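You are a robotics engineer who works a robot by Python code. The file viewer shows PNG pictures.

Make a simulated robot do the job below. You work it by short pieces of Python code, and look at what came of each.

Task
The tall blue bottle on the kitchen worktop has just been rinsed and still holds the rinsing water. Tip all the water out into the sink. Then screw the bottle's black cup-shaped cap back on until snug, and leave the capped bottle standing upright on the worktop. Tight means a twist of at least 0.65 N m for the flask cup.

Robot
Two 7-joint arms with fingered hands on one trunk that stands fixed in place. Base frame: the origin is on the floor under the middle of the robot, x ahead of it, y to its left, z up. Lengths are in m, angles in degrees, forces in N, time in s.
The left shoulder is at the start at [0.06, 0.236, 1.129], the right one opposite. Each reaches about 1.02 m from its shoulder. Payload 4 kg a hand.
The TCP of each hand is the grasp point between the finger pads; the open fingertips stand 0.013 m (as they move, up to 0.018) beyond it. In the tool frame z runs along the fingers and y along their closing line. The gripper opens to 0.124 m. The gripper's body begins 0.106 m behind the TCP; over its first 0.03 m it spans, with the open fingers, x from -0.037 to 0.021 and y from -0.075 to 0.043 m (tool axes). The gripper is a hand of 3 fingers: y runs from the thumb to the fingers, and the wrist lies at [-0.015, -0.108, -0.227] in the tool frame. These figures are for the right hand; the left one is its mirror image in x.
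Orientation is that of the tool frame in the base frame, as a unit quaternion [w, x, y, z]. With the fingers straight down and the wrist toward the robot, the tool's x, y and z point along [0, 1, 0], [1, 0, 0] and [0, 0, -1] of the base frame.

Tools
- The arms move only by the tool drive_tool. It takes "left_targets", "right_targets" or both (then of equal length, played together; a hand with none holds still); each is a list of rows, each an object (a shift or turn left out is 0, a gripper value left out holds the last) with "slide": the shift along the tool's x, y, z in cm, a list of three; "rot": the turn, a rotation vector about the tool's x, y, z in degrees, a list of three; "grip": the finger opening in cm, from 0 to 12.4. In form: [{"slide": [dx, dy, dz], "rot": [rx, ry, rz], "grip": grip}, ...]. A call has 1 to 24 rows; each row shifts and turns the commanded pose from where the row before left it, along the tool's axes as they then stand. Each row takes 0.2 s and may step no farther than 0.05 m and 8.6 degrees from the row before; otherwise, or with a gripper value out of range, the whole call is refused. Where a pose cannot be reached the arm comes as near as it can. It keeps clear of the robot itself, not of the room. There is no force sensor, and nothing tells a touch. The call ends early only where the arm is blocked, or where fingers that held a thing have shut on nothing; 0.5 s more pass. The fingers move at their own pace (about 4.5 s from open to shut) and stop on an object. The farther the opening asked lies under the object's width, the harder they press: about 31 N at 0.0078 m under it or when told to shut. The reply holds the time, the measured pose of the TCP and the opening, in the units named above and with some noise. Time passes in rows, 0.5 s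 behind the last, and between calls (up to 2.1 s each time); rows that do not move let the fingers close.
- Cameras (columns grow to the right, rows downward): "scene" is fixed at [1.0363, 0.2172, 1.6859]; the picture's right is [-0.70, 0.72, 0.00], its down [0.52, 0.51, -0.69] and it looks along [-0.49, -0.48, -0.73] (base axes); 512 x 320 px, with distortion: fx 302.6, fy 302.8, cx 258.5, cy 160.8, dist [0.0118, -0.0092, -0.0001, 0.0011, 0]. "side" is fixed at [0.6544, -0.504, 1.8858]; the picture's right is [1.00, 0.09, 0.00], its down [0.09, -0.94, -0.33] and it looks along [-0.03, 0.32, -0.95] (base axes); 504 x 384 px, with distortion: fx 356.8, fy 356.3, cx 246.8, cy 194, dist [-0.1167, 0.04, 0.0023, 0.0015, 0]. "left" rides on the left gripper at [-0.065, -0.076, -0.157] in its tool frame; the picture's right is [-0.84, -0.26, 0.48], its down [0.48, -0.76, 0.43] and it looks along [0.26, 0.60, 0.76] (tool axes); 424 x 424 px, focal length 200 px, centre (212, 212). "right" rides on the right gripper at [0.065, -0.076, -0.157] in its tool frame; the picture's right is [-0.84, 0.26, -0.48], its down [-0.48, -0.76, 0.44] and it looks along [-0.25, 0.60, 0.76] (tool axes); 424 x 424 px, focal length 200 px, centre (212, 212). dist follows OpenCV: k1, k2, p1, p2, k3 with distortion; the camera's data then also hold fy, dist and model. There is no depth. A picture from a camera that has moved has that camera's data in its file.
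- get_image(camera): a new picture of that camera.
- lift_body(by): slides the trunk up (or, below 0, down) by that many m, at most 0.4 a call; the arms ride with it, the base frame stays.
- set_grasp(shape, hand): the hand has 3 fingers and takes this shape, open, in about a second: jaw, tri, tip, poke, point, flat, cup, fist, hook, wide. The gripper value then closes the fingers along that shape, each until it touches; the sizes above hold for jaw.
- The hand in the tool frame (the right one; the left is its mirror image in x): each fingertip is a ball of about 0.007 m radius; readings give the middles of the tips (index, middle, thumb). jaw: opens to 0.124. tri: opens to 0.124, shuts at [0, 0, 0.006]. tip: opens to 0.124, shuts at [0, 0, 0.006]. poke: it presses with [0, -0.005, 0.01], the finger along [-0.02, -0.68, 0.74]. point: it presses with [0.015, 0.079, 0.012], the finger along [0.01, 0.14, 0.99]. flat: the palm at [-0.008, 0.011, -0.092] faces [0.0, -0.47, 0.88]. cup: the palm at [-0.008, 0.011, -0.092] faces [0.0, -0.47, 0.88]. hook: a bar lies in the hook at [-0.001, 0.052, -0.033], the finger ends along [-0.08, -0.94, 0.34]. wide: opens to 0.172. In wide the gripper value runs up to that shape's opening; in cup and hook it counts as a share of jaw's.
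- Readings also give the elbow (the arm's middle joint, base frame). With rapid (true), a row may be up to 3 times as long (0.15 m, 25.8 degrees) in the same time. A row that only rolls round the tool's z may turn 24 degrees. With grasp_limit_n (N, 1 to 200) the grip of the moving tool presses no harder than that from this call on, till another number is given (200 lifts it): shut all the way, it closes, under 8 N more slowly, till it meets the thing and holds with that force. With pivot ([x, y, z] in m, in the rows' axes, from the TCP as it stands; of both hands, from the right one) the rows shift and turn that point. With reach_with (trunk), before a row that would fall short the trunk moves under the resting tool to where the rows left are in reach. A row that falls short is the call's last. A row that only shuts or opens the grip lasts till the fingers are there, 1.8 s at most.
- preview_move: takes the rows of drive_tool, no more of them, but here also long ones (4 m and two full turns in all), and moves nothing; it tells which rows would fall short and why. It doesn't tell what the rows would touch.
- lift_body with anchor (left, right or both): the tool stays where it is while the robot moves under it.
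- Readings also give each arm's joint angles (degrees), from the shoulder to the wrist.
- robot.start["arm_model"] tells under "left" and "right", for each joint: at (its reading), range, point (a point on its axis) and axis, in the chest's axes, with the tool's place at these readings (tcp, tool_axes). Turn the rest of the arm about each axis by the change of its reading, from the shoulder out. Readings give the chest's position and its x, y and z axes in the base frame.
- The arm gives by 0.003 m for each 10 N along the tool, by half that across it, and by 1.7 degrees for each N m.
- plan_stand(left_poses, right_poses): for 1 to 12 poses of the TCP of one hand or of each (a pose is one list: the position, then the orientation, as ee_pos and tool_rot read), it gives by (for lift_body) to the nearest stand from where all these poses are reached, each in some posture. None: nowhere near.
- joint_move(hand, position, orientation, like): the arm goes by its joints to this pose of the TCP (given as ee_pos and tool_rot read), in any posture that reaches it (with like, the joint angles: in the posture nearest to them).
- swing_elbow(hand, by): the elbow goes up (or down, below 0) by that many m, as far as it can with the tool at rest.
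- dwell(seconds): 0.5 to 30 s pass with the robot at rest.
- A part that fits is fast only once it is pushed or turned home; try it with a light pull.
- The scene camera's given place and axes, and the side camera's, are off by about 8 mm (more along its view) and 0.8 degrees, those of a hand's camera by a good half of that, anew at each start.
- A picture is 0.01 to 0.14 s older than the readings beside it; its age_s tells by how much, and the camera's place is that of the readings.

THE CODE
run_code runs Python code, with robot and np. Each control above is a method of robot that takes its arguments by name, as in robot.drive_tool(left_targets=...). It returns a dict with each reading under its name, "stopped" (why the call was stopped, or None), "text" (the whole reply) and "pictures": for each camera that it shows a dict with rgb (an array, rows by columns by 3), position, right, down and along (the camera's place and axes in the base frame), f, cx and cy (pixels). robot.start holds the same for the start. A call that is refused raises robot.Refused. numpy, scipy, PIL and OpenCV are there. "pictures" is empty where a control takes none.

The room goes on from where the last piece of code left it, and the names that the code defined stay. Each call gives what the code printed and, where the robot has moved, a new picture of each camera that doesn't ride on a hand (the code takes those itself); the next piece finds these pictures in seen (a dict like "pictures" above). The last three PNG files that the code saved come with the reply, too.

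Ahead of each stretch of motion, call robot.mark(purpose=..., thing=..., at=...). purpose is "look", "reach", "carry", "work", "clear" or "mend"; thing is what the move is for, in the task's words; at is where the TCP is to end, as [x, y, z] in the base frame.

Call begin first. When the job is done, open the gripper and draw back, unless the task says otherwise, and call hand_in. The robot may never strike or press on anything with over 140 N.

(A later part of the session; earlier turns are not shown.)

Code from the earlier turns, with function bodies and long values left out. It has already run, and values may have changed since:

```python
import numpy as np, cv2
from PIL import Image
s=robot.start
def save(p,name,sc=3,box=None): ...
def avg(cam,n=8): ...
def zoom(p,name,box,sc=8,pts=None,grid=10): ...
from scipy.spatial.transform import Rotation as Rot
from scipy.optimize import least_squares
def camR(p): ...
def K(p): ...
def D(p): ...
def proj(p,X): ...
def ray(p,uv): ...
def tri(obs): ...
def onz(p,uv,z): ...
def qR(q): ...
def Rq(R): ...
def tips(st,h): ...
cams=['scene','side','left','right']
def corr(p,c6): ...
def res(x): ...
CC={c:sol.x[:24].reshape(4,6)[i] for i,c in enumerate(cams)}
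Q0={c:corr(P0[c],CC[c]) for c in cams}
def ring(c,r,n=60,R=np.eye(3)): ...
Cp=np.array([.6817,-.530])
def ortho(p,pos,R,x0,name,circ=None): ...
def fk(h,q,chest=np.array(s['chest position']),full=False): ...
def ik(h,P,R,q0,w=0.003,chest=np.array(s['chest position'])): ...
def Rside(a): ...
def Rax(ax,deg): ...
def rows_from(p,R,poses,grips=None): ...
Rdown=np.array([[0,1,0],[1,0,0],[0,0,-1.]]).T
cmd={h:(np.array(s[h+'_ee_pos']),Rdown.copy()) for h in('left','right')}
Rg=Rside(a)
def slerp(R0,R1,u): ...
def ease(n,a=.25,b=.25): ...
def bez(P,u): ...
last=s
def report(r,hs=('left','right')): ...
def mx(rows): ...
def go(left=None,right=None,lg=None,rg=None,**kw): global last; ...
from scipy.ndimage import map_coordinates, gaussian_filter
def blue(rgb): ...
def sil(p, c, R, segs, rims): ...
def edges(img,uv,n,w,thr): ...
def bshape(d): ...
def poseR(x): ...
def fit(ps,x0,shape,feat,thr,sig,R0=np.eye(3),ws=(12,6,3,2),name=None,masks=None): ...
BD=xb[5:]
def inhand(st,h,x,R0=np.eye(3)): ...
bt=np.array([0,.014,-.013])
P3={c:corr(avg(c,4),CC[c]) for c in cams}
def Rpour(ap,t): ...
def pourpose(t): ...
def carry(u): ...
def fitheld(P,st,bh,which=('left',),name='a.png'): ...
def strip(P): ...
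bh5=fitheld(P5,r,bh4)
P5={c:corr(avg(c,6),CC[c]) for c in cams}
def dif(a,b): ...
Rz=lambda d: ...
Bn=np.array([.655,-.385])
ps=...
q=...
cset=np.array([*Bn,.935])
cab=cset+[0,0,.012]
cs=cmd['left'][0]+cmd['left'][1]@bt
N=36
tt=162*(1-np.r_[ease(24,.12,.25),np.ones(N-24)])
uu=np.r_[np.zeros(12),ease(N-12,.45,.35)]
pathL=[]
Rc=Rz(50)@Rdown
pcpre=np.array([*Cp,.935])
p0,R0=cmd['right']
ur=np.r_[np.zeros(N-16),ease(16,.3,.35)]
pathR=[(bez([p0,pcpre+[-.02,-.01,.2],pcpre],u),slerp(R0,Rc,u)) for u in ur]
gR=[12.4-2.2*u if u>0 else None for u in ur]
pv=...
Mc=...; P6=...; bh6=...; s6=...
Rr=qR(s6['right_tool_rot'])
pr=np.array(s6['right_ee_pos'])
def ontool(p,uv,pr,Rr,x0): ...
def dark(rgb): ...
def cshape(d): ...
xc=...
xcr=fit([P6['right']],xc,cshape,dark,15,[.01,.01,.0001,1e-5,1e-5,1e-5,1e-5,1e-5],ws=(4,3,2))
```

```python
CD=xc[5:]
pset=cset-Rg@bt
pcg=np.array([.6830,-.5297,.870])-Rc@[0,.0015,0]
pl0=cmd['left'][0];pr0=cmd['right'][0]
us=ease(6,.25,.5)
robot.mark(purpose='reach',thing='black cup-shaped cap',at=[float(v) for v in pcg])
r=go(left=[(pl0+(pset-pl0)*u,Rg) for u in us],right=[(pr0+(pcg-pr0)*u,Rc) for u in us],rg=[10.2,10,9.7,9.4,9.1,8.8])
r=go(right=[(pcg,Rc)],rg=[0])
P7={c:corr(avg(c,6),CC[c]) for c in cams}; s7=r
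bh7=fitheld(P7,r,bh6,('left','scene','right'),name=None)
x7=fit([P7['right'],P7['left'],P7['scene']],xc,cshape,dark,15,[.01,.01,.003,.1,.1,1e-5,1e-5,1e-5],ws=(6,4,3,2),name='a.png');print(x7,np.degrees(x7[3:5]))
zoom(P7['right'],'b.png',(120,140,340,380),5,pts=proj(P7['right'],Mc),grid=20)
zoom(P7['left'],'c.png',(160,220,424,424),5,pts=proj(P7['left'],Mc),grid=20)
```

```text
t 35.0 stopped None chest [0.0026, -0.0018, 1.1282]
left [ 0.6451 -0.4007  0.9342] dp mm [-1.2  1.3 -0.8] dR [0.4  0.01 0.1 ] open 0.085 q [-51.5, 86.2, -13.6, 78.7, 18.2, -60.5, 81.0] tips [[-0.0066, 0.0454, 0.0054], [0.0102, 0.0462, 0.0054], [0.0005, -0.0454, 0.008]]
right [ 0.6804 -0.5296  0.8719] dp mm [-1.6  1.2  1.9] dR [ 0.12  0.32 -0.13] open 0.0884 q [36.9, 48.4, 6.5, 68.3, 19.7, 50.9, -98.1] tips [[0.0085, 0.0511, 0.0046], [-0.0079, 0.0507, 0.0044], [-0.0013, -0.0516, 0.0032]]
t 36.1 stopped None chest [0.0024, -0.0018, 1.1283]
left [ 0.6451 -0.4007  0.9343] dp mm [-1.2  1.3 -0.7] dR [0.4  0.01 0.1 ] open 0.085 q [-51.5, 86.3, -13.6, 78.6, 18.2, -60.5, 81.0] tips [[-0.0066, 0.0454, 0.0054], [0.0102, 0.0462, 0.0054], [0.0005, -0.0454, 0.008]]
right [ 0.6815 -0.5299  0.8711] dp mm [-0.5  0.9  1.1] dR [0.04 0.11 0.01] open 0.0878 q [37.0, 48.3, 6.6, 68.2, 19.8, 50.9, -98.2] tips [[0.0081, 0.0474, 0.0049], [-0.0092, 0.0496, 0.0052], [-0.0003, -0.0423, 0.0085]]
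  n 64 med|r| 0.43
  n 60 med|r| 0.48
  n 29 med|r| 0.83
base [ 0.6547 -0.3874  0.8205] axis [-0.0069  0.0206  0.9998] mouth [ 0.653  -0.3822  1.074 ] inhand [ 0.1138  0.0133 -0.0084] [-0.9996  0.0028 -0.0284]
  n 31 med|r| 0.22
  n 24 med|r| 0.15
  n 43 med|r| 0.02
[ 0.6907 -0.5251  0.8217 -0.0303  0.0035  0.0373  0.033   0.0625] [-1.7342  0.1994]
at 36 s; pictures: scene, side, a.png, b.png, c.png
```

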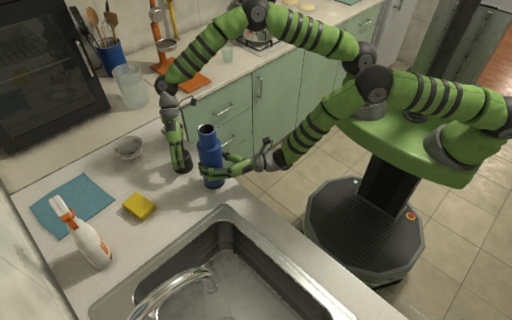

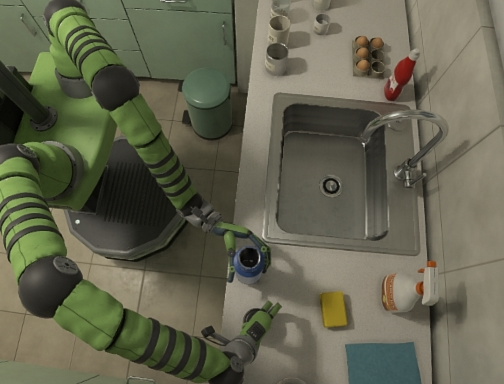

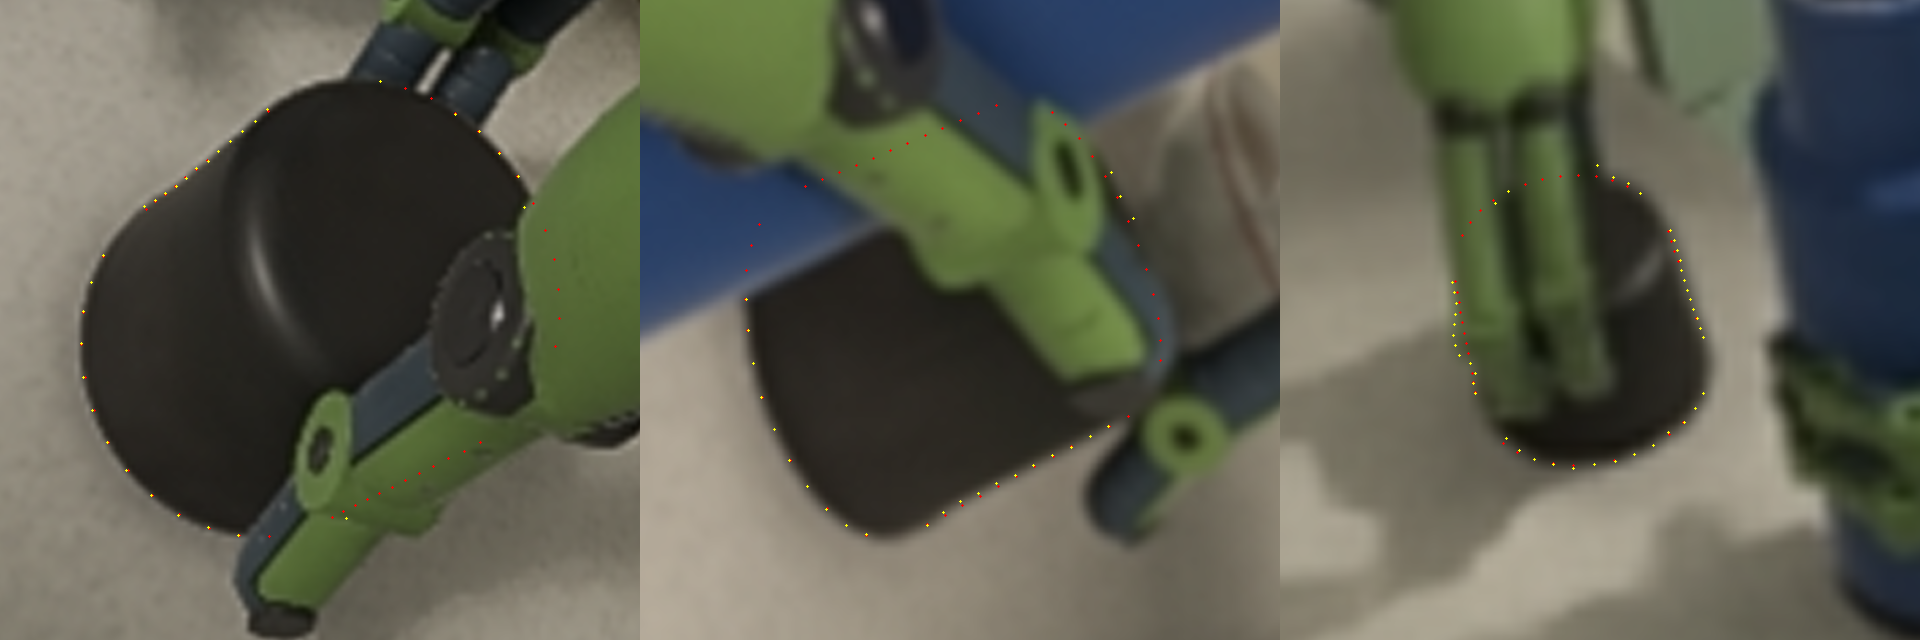

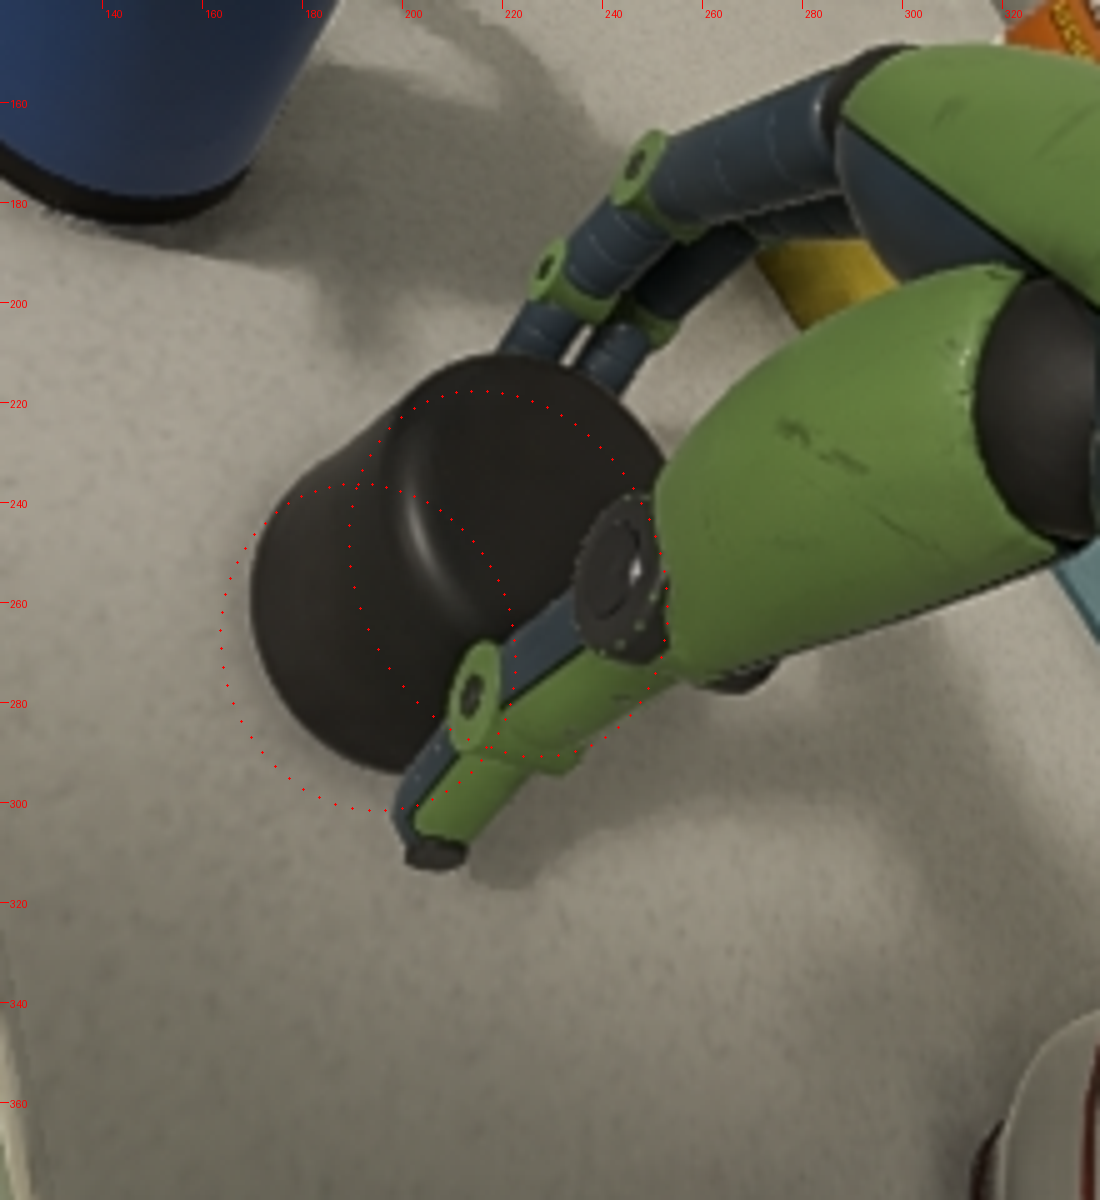

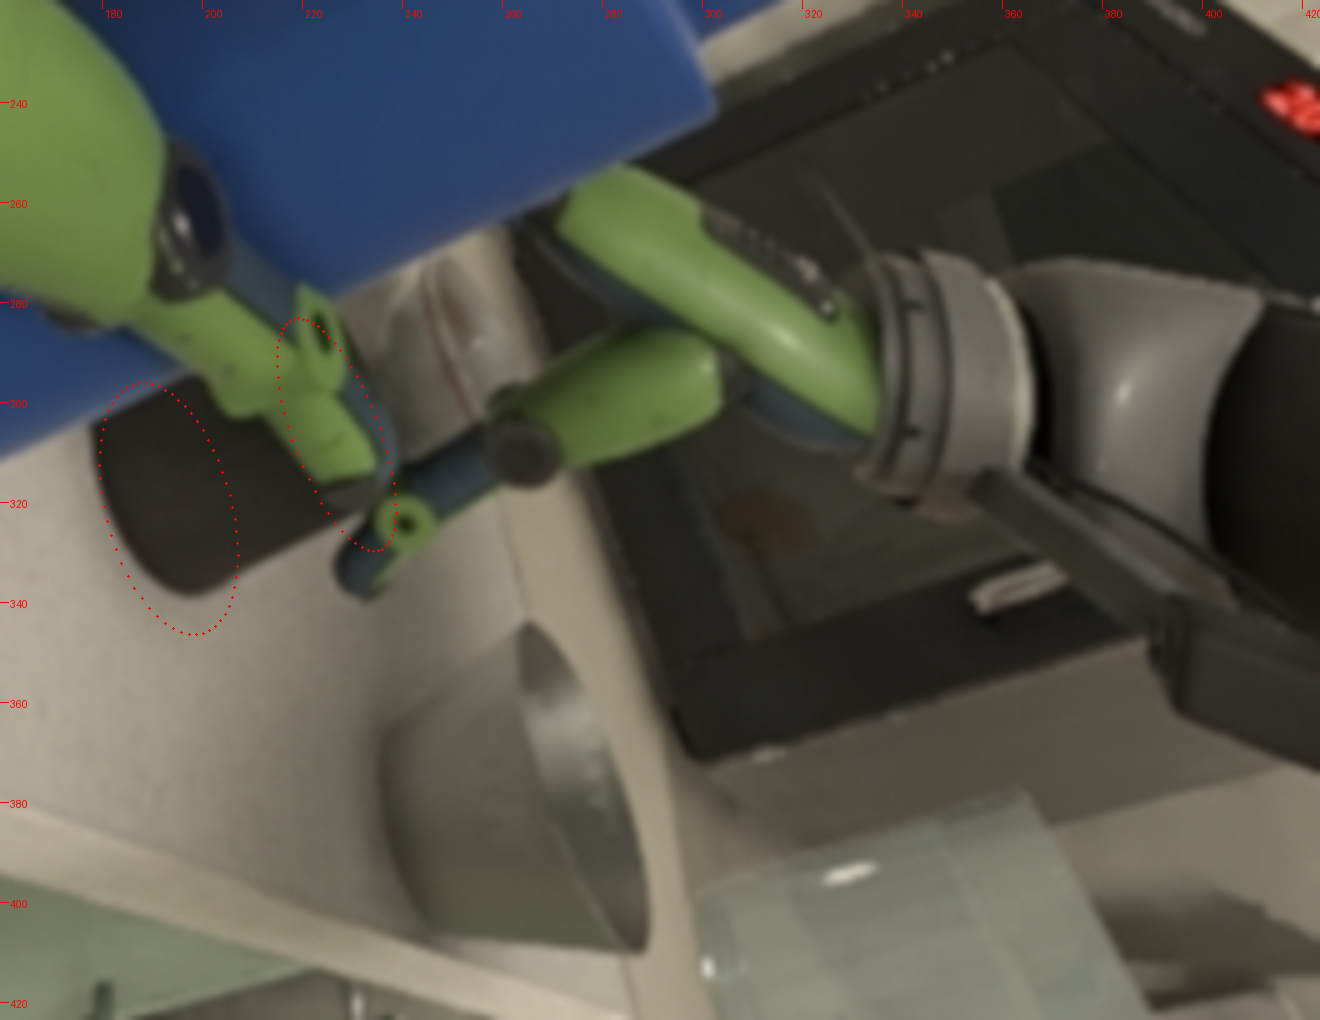

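```python
ch7=inhand(s7,'right',x7);print(ch7)
mouth=np.array([.6525,-.3828,1.0735])
psi0=110
c0=cmd['right'][0]+Rc@ch7[0]; c1=mouth+[0,0,.016]
ctrl=[c0,c0+[0,0,.12],c0+[0,-.005,.27],c0+[0,.01,.295],c1+[.01,-.05,.02],c1]
uu=np.linspace(0,1,400);cc=np.array([bez(ctrl,u) for u in uu]);L=np.r_[0,np.cumsum(np.linalg.norm(np.diff(cc,axis=0),axis=1))]
path=[]
for e in ease(17,.25,.4):
    c=bez(ctrl,np.interp(e*L[-1],L,uu));R=Rz(50+(psi0-50)*e**1.5)@Rdown; path.append((c-R@ch7[0],R)); print(c,round(np.linalg.norm(c[:2]-mouth[:2]),3))
print(mx(rows_from(*cmd['right'],path)))
scr=[(mouth-[0,0,.05]-Rz(v)@Rdown@ch7[0],Rz(v)@Rdown) for v in range(psi0,-190,-20)]
print(list(enumerate(range(psi0,-190,-20),10)))
print(robot.preview_move(right_targets=rows_from(*cmd['right'],path[::2]+scr))['text'])
pv=robot.preview_move(right_targets=rows_from(*cmd['right'],path))['text'];print(pv)
if pv.startswith('every'):
    robot.mark(purpose='carry',thing='black cup-shaped cap',at=[float(v) for v in scr[0][0]])
    r=go(right=path)
    P8={c:corr(avg(c,6),CC[c]) for c in cams}; s8=r
    zoom(P8['right'],'b.png',(80,140,340,400),4,grid=20)
    zoom(P8['left'],'c.png',(200,40,424,280),4,grid=20)
    zoom(P8['scene'],'a.png',(160,50,270,200),7,grid=20)
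```

```text
(array([-0.0041,  0.0096,  0.0494]), array([[-0.7662,  0.6423,  0.0187],
       [ 0.6426,  0.7658,  0.0247],
       [ 0.0016,  0.0309, -0.9995]]))
[ 0.6913 -0.5261  0.8246] 0.148
[ 0.6913 -0.5261  0.8367] 0.149
[ 0.6913 -0.5262  0.8568] 0.149
[ 0.6913 -0.5264  0.8849] 0.149
[ 0.6912 -0.5263  0.919 ] 0.149
[ 0.691  -0.5257  0.9532] 0.148
[ 0.6906 -0.524   0.9873] 0.146
[ 0.6895 -0.5202  1.0212] 0.142
[ 0.6874 -0.5122  1.0543] 0.134
[ 0.6828 -0.4954  1.0835] 0.117
[ 0.6751 -0.4685  1.0994] 0.089
[ 0.6676 -0.4421  1.1022] 0.061
[ 0.6616 -0.4204  1.0999] 0.039
[ 0.6573 -0.4038  1.0963] 0.022
[ 0.6545 -0.3921  1.0929] 0.009
[ 0.653  -0.3851  1.0904] 0.002
[ 0.6525 -0.3828  1.0895] 0.0
(np.float64(3.42), np.float64(6.39))
[(10, 110), (11, 90), (12, 70), (13, 50), (14, 30), (15, 10), (16, -10), (17, -30), (18, -50), (19, -70), (20, -90), (21, -110), (22, -130), (23, -150), (24, -170)]
every row is in reach
right fingertips at the last pose, as now bent (base frame): [[0.616, -0.401, 1.069], [0.612, -0.384, 1.069], [0.703, -0.376, 1.066]]
every row is in reach
right fingertips at the last pose, as now bent (base frame): [[0.627, -0.35, 1.135], [0.643, -0.343, 1.135], [0.666, -0.431, 1.132]]
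t 39.9 stopped None chest [0.0027, -0.0015, 1.1282]
left [ 0.6449 -0.4003  0.9339] dp mm [-1.4  1.7 -1.1] dR [0.4  0.01 0.1 ] open 0.0848 q [-51.5, 86.3, -13.6, 78.7, 18.2, -60.5, 81.0] tips [[-0.0066, 0.0454, 0.0054], [0.0092, 0.0453, 0.0057], [0.0, -0.045, 0.0069]]
right [ 0.6513 -0.3931  1.1393] dp mm [-0.7  0.1  0.4] dR [ 0.    0.   -0.19] open 0.0871 q [20.1, 40.1, 14.3, 51.9, 4.0, 102.8, -115.3] tips [[0.0081, 0.0474, 0.0049], [-0.0094, 0.0478, 0.0064], [-0.0012, -0.0438, 0.0071]]
at 40 s; pictures: scene, side, b.png, c.png, a.png
```

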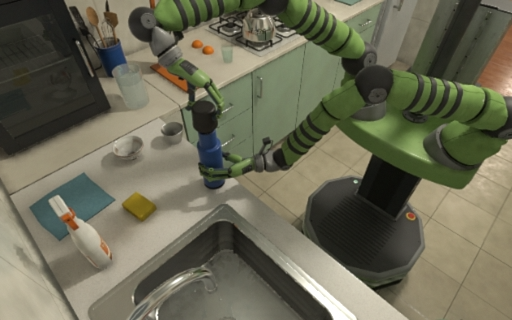

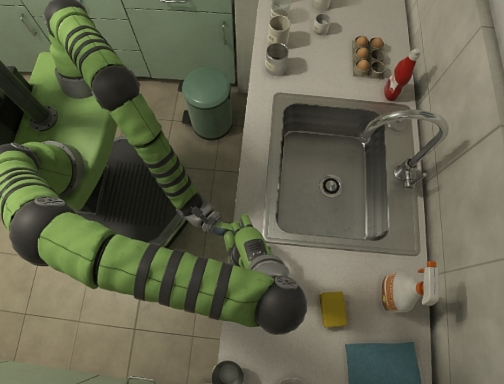

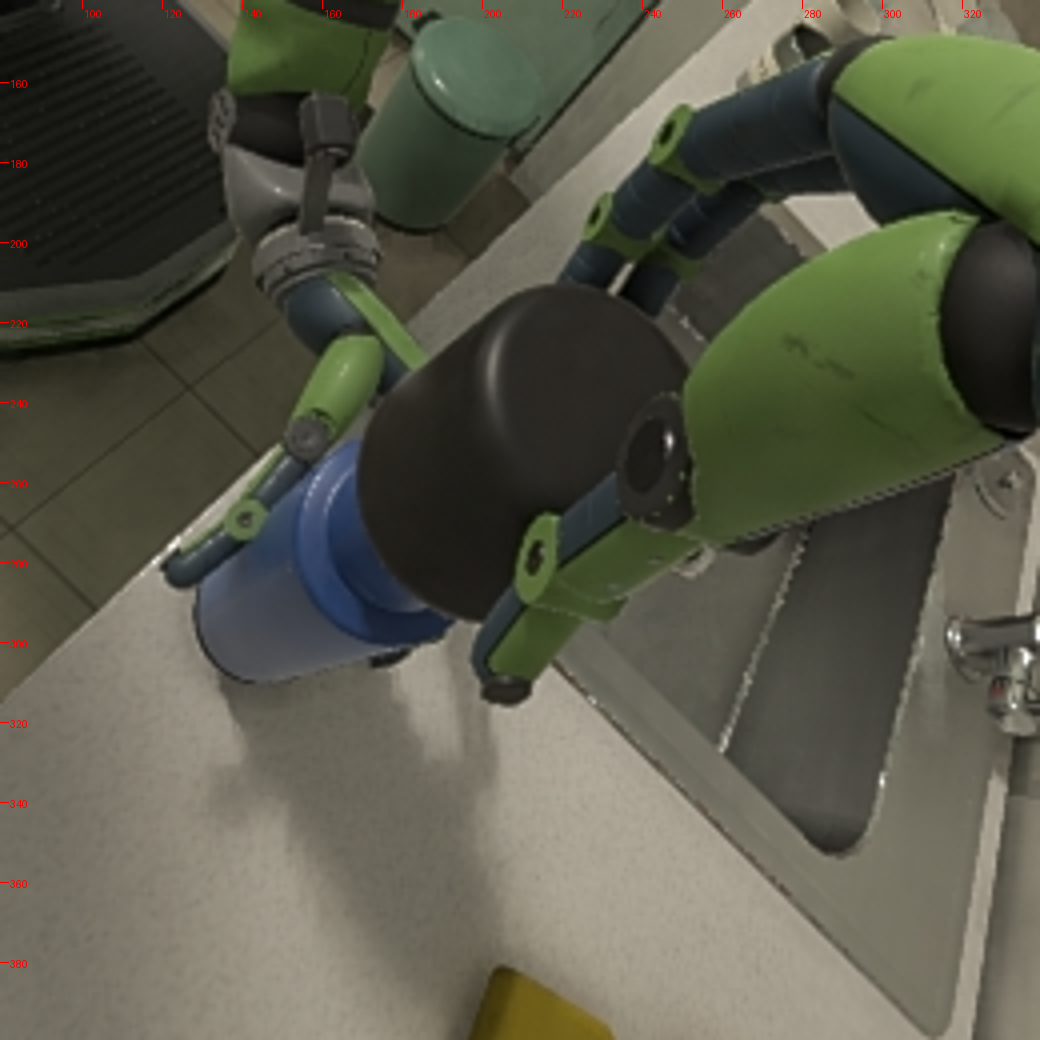

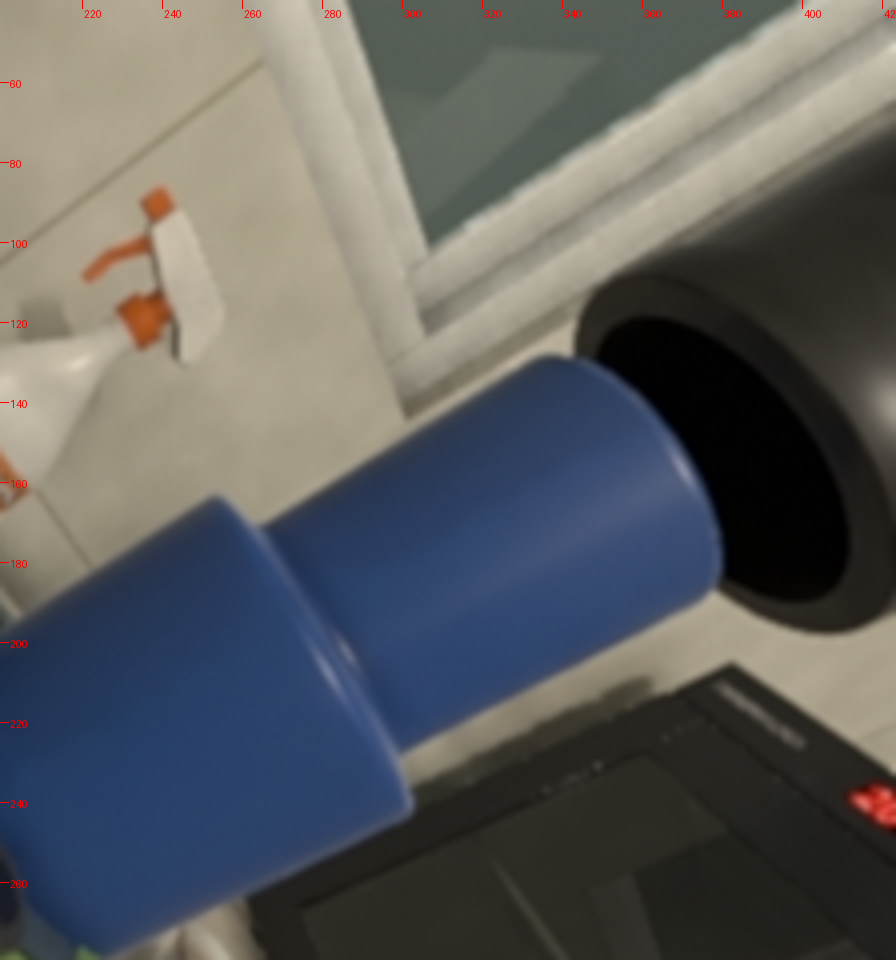

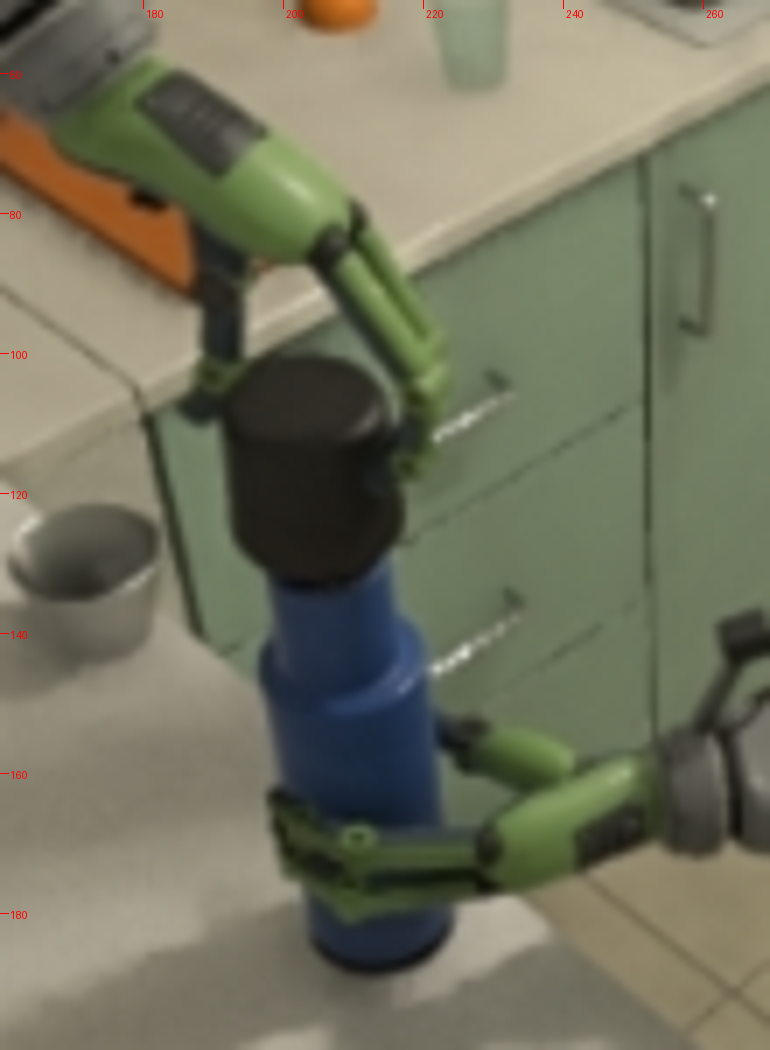

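```python
P8={c:corr(avg(c,16),CC[c]) for c in ('left','right','scene')}
def fit2(ps,x0,Sfun,feat,thr,sig,ws=(4,3,2,1.5),name=None,masks=None,pr=True):
    x0=np.array(x0,float);x=x0.copy(); imgs=[feat(p['rgb']) for p in ps]
    for w in ws:
        E=[edges(im,*Sfun(p,x),w,thr) for p,im in zip(ps,imgs)]
        if masks: E=[(e,ok&m(e)) if m else (e,ok) for (e,ok),m in zip(E,masks)]
        def f(x):
            r=[]
            for p,(e,ok) in zip(ps,E):
                uv,n=Sfun(p,x); r+=list(np.sum((uv-e)*n,1)[ok])
            r=np.array(r); r=np.sign(r)*np.sqrt(2*np.log1p((r/.4)**2))
            return np.r_[r,(x-x0)/np.array(sig)]
        so=least_squares(f,x,x_scale=np.minimum(sig,.01)); x=so.x
    out=[]
    for p,(e,ok) in zip(ps,E):
        uv,n=Sfun(p,x); rr=np.sum((uv-e)*n,1)[ok]
        if pr: print('  n',ok.sum(),'med|r|',np.median(abs(rr)).round(2),'mean',np.median(rr).round(2))
        lo=np.maximum(uv.min(0)-8,0);hi=np.minimum(uv.max(0)+8,p['rgb'].shape[1::-1]);sz=max(hi-lo);k=640/sz
        im=cv2.warpAffine(p['rgb'],np.array([[k,0,-lo[0]*k],[0,k,-lo[1]*k]]),(640,640),flags=cv2.INTER_CUBIC)
        for q in uv: cv2.circle(im,tuple(np.round((q-lo)*k).astype(int).tolist()),1,(255,0,0),-1)
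        for q in e[ok]: cv2.circle(im,tuple(np.round((q-lo)*k).astype(int).tolist()),1,(255,255,0),-1)
        out.append(im)
    if name: Image.fromarray(np.hstack(out)).save(name)
    if pr: print('  sd',np.sqrt(np.diag(np.linalg.inv(so.jac.T@so.jac))))
    return x
def Sb(p,x):  # x[:3] = mouth centre
    R=poseR(x); return sil(p,x[:3]-R[:,2]*x[7],R,*bshape(x[5:8]))
xm=fit2([P8['left'],P8['right'],P8['scene']],[*mouth,0,0,*BD],Sb,blue,6,[.01,.01,.002,.01,.01,1e-3,1e-3,1e-5],name='d.png');print('mouth',xm)
for c in P8:
    x=fit2([P8[c]],xm,Sb,blue,6,[.002,.002,.001,1e-5,1e-5,3e-4,3e-4,1e-5]);print(c,x)
def Sc(p,x):
    R=poseR(x); uv,n=sil(p,x[:3],R,*cshape(x[5:8]))
    if p['position'][2]<x[2]-.02 and len(x)>8:
        a=proj(p,ring(x[:3],x[8],48,R));b=proj(p,ring(x[:3],x[8]+1e-4,48,R));t=np.roll(a,1,0)-np.roll(a,-1,0);t/=np.linalg.norm(t,axis=1)[:,None]
        m=np.c_[-t[:,1],t[:,0]];m*=np.sign(np.sum(m*(b-a),1))[:,None]; uv=np.vstack([uv,a]);n=np.vstack([n,m])
    return uv,n
mR=lambda e:~((e[:,0]>200)&(e[:,1]>232))
x8=fit2([P8['left'],P8['right'],P8['scene']],[*(mouth+[0,0,.016]),0,0,*CD,.028],Sc,dark,10,[.01,.01,.005,.1,.1,3e-4,3e-4,3e-4,.003],ws=(6,4,3,2,1.5),name='e.png',masks=[None,mR,None]);print('cap',x8,np.degrees(x8[3:5]))
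for c,m in zip(P8,[None,mR,None]):
    x=fit2([P8[c]],x8,Sc,dark,10,[.002,.002,.001,1e-5,1e-5,3e-4,3e-4,3e-4,3e-4],masks=[m],ws=(2,1.5));print(c,x)
print(inhand(s8,'right',x8))
```

```text
n 64 med|r| 0.2 mean -0.0
  n 38 med|r| 0.38 mean 0.02
  n 50 med|r| 0.48 mean -0.25
  sd [0.0002 0.0002 0.0001 0.0014 0.0013 0.0001 0.0001 0.    ]
mouth [ 0.6517 -0.3814  1.0739 -0.0063  0.0029  0.0367  0.0264  0.2535]
  n 64 med|r| 0.23 mean 0.0
  sd [0.0007 0.0006 0.0004 0.     0.     0.0002 0.0001 0.    ]
left [ 0.6516 -0.3814  1.0739 -0.0063  0.0029  0.0368  0.0264  0.2535]
  n 37 med|r| 0.23 mean -0.02
  sd [0.0002 0.0006 0.0009 0.     0.     0.0002 0.0003 0.    ]
right [ 0.6507 -0.3819  1.074  -0.0063  0.0029  0.0368  0.0264  0.2535]
  n 49 med|r| 0.25 mean -0.02
  sd [0.001  0.0016 0.001  0.     0.     0.0002 0.0002 0.    ]
scene [ 0.6534 -0.3812  1.0739 -0.0063  0.0029  0.0369  0.0268  0.2535]
  n 11 med|r| 0.26 mean 0.02
  n 27 med|r| 0.23 mean -0.02
  n 39 med|r| 0.29 mean -0.18
  sd [0.0002 0.0002 0.0002 0.0037 0.0058 0.0002 0.0002 0.0002 0.0002]
cap [ 0.6507 -0.383   1.0912  0.0213 -0.0222  0.0375  0.034   0.0625  0.0262] [ 1.2224 -1.2729]
  n 11 med|r| 0.25 mean -0.02
  sd [0.0008 0.0007 0.0005 0.     0.     0.0003 0.0003 0.0003 0.0002]
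left [ 0.6506 -0.3831  1.0911  0.0213 -0.0222  0.0374  0.034   0.0625  0.0264]
  n 28 med|r| 0.23 mean -0.01
  sd [0.0002 0.0004 0.0007 0.     0.     0.0002 0.0002 0.0003 0.0003]
right [ 0.6503 -0.3823  1.0906  0.0213 -0.0222  0.0373  0.0337  0.0625  0.0262]
  n 42 med|r| 0.23 mean 0.0
  sd [0.0006 0.0009 0.0008 0.     0.     0.0002 0.0002 0.0003 0.0003]
scene [ 0.6517 -0.3839  1.0909  0.0213 -0.0222  0.0372  0.0337  0.0625  0.0262]
(array([-0.0028,  0.0097,  0.0481]), array([[-0.9405, -0.3386,  0.0281],
       [-0.339 ,  0.9407, -0.0125],
       [-0.0222, -0.0213, -0.9995]]))
at 40 s; pictures: d.png, e.png
```

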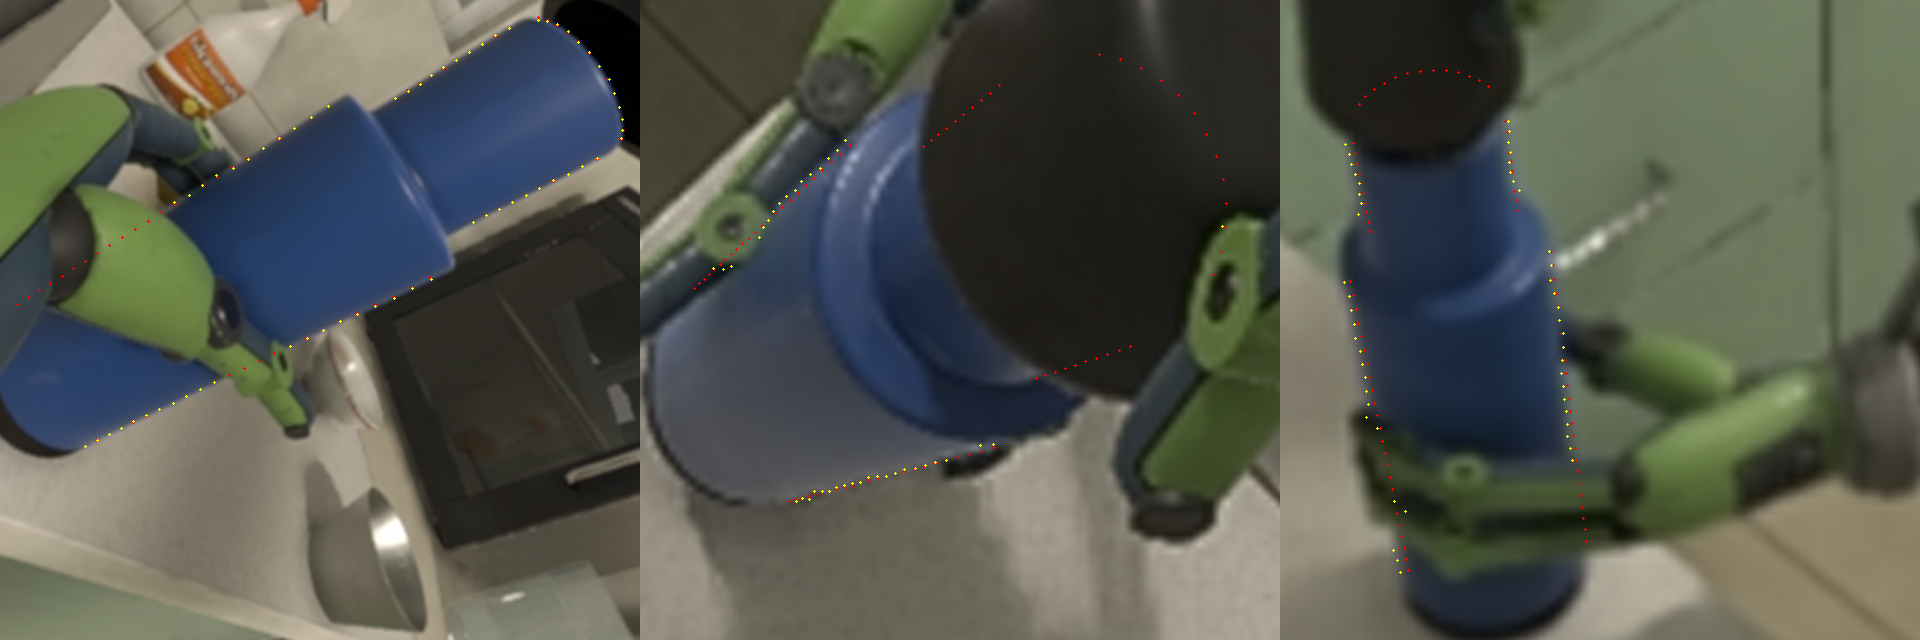

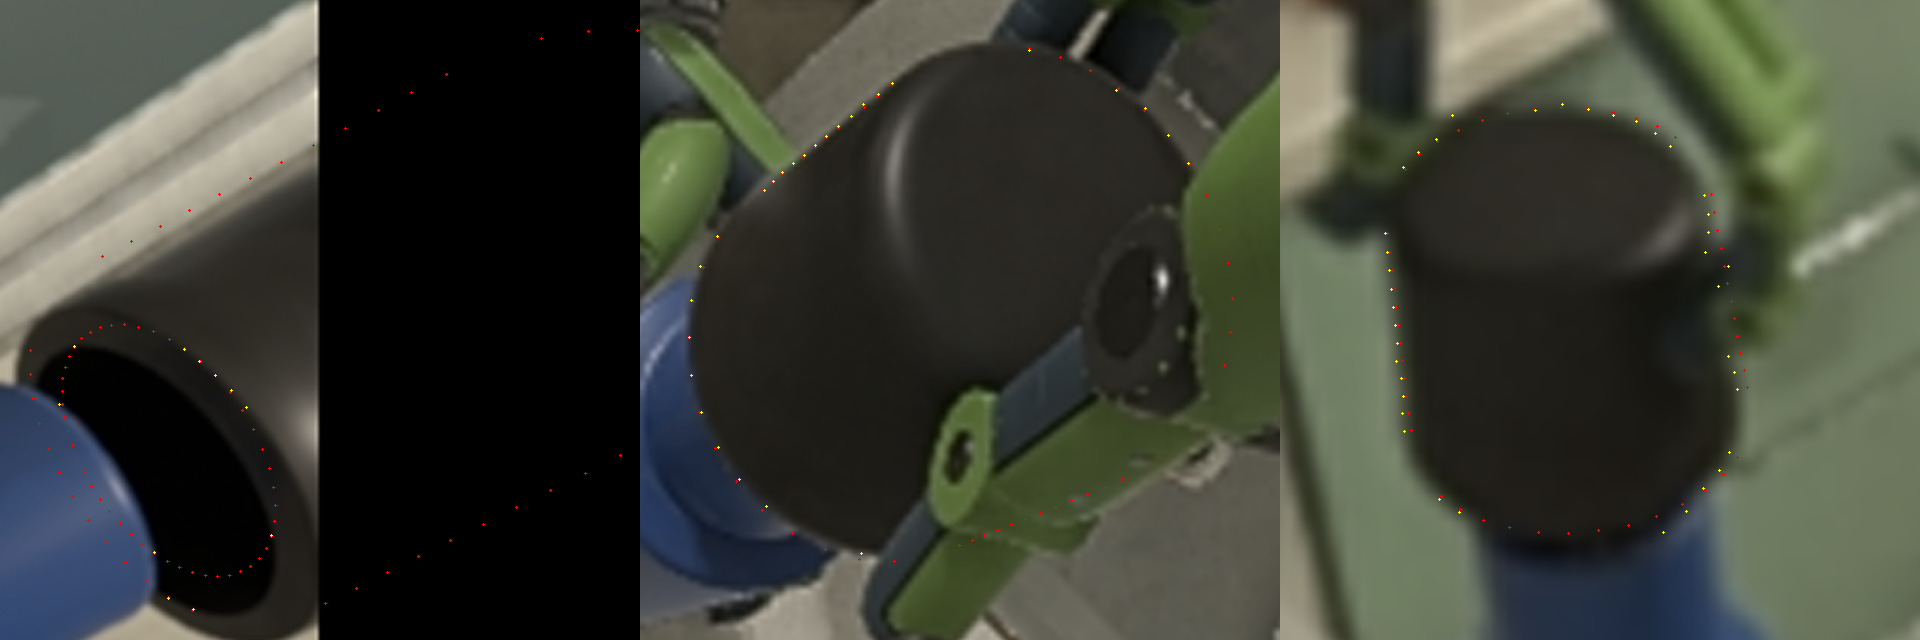

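```python
pL=P8['left']
px=lambda X,Y:(200+X/4-.5,40+Y/4-.5)
inner=[px(*v) for v in [(597,350),(612,325),(650,316),(700,332),(770,388),(825,465),(850,545),(835,590),(795,603),(750,593)]]
outer=[px(*v) for v in [(575,340),(585,300),(620,275),(740,603),(780,624),(830,633),(880,610)]]
def circfit(p,uvs,z):
    X=np.array([onz(p,uv,z) for uv in uvs])[:,:2]; so=least_squares(lambda c:np.linalg.norm(X-c[:2],axis=1)-c[2],[*X.mean(0),.03]); return so.x,np.std(so.fun)
for z in (1.084,1.087,1.09,1.093): print(z,circfit(pL,inner,z),circfit(pL,outer,z))
c,_=circfit(pL,inner,1.089)
def notblue(p): 
    b=cv2.dilate((blue(p['rgb'])>15).astype(np.uint8),np.ones((5,5),np.uint8)); return lambda e:map_coordinates(b,[e[:,1],e[:,0]],order=0,mode='nearest')==0
x8l=fit2([pL],[c[0],c[1],1.089,0,0,*CD,c[2]],Sc,dark,8,[.01,.01,.005,.1,.1,1e-4,1e-4,1e-4,.003],masks=[notblue(pL)],name='a.png');print(x8l)
zoom(P8['right'],'b.png',(115,230,215,325),10,pts=proj(P8['right'],np.vstack([ring([.6507,-.3829,.82],.0369),ring([.6507,-.3821,1.009],.0369),ring([.6507,-.3821,1.016],.0265)])))
```

```text
1.084 (array([ 0.646 , -0.3834,  0.0285]), np.float64(0.0007464642979704947)) (array([ 0.643, -0.38 ,  0.035]), np.float64(0.0005066096482357297))
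1.087 (array([ 0.6509, -0.3875,  0.0296]), np.float64(0.0007748954527776532)) (array([ 0.6478, -0.384 ,  0.0363]), np.float64(0.0005259052761377747))
1.09 (array([ 0.6558, -0.3917,  0.0307]), np.float64(0.0008033266075847802)) (array([ 0.6526, -0.388 ,  0.0376]), np.float64(0.0005452009040397816))
1.093 (array([ 0.6608, -0.3958,  0.0317]), np.float64(0.0008317577623919555)) (array([ 0.6575, -0.392 ,  0.039 ]), np.float64(0.0005644965319418059))
  n 40 med|r| 0.02 mean 0.01
  sd [0.0005 0.0004 0.0003 0.0019 0.0035 0.0001 0.0001 0.0001 0.0001]
[ 0.6531 -0.3895  1.0891 -0.0386 -0.014   0.0373  0.033   0.0625  0.0305]
at 40 s; pictures: a.png, b.png
```

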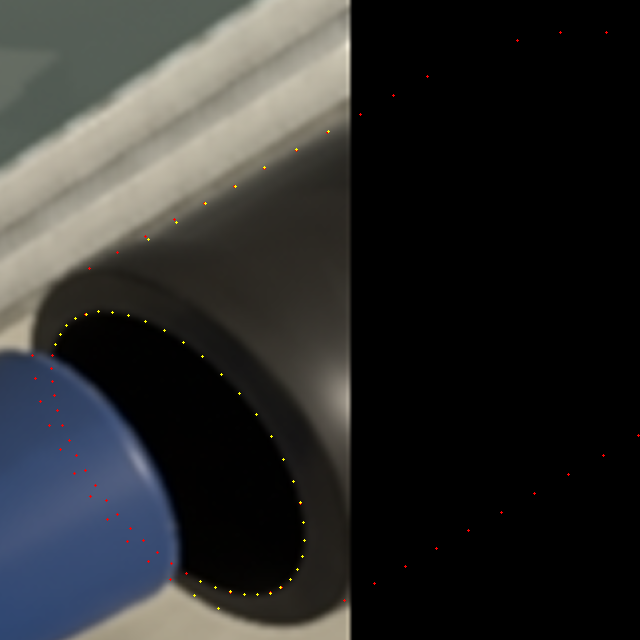

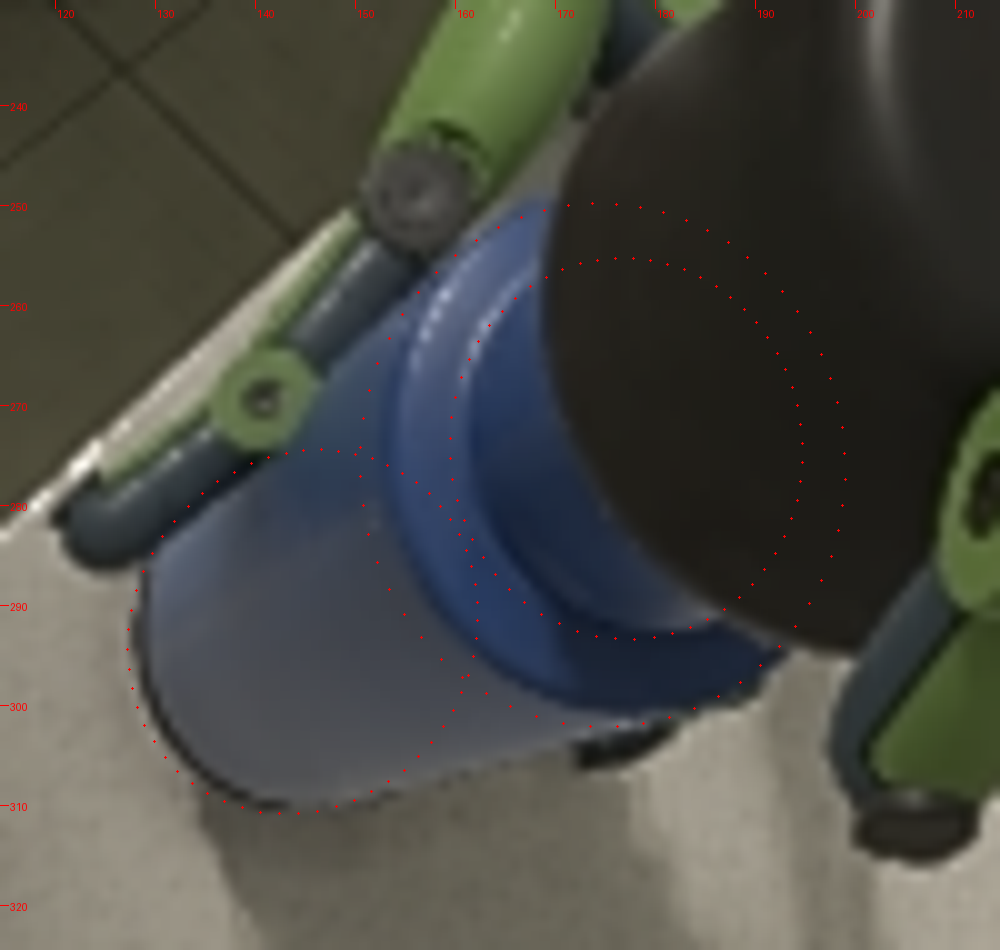

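```python
ct=np.array([-.0025,.0095,.049])   # centre of the cap's rim in the tool frame
p0,R0=cmd['right']; cnow=p0+R0@ct; axis=cnow[:2]+[.0022,.0046]; print(cnow,axis)
Rfix=R0.T@Rot.from_rotvec(np.radians([.4,1.2,0])).as_matrix()@R0
def cappose(psi,z,xy=None):
    R=Rz(psi)@Rdown@Rfix; return np.array([*(axis if xy is None else xy),z])-R@ct,R
path=[cappose(psi0,1.087,(axis+cnow[:2])/2)]+[cappose(psi0,z) for z in (1.083,1.078,1.071,1.062,1.052,1.043,1.036,1.032)]
robot.mark(purpose='carry',thing='black cup-shaped cap',at=[float(v) for v in cappose(psi0,1.02)[0]])
r=go(right=path)
def look(name='a.png',n=6):
    P={c:corr(avg(c,n),CC[c]) for c in ('left','right','scene')}
    f=lambda a:cv2.resize(a,(640,640),interpolation=cv2.INTER_CUBIC)
    Image.fromarray(np.hstack([f(P['left']['rgb'][70:294,200:424]),f(P['right']['rgb'][170:350,110:290]),f(P['scene']['rgb'][90:200,155:265])])).save(name); return P
P9=look();s9=r
def notbg(rgb):
    f=rgb.astype(float); return -np.minimum(f.max(-1),130)-1.0*np.maximum(blue(rgb),0)
def measure(P,st,z,name='b.png'):
    xb_=fit2([P['left']],xm,lambda p,x:sil(p,x[:3]-poseR(x)[:,2]*x[7],poseR(x),[(.015,x[5],.183,x[5],40)],[]),blue,6,[.005,.005,1e-5,.02,.02,1e-5,1e-5,1e-5],ws=(8,4,2,1.5),pr=False)
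    print('bottle mouth (left cam)',xb_[:3],np.degrees(xb_[3:5]))
    xc_=fit2([P['left']],[*xb_[:2],z,0,0,.0373,.0335,.0625],Sc,notbg,10,[.005,.005,.005,.02,.02,1e-5,1e-5,1e-5],ws=(10,6,3,2),pr=False,name=name)
    print('cap (left cam)',xc_[:3],np.degrees(xc_[3:5]))
    R=qR(st['right_tool_rot']);p=np.array(st['right_ee_pos'])
    xr=fit2([P['right']],[*(p+R@ct),0,0,.0373,.0335,.0625],Sc,dark,8,[.005,.005,.005,.03,.03,1e-5,1e-5,1e-5],ws=(5,3,2),masks=[mR],pr=False)
    o=inhand(st,'right',xr);print('cap in hand',o[0],o[1][:,2],'base',xr[:3])
    return xb_,xc_,xr
m9=measure(P9,r,1.032)
```

```text
[ 0.6511 -0.3834  1.0899] [ 0.6533 -0.3788]
t 42.2 stopped None chest [0.0027, -0.0015, 1.1282]
left [ 0.6449 -0.4003  0.934 ] dp mm [-1.4  1.7 -1. ] dR [0.4  0.01 0.1 ] open 0.0848 q [-51.5, 86.3, -13.6, 78.7, 18.2, -60.5, 81.0] tips [[-0.0066, 0.0454, 0.0054], [0.0092, 0.0453, 0.0057], [0.0, -0.045, 0.0069]]
right [ 0.6551 -0.3879  1.0806] dp mm [-0.1  1.  -0.3] dR [ 0.11 -0.18 -0.3 ] open 0.0873 q [21.6, 42.6, 14.0, 56.2, 3.5, 97.4, -117.2] tips [[0.0081, 0.0474, 0.0049], [-0.0094, 0.0478, 0.0064], [-0.0012, -0.0438, 0.0071]]
bottle mouth (left cam) [ 0.6495 -0.3802  1.0739] [-0.8821 -0.613 ]
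cap (left cam) [ 0.6564 -0.3842  1.0324] [-0.2977  1.1518]
cap in hand [-0.0025  0.0109  0.053 ] [ 0.0089  0.0321 -0.9994] base [ 0.6528 -0.3763  1.0277]
at 43 s; pictures: scene, side, a.png, b.png
```

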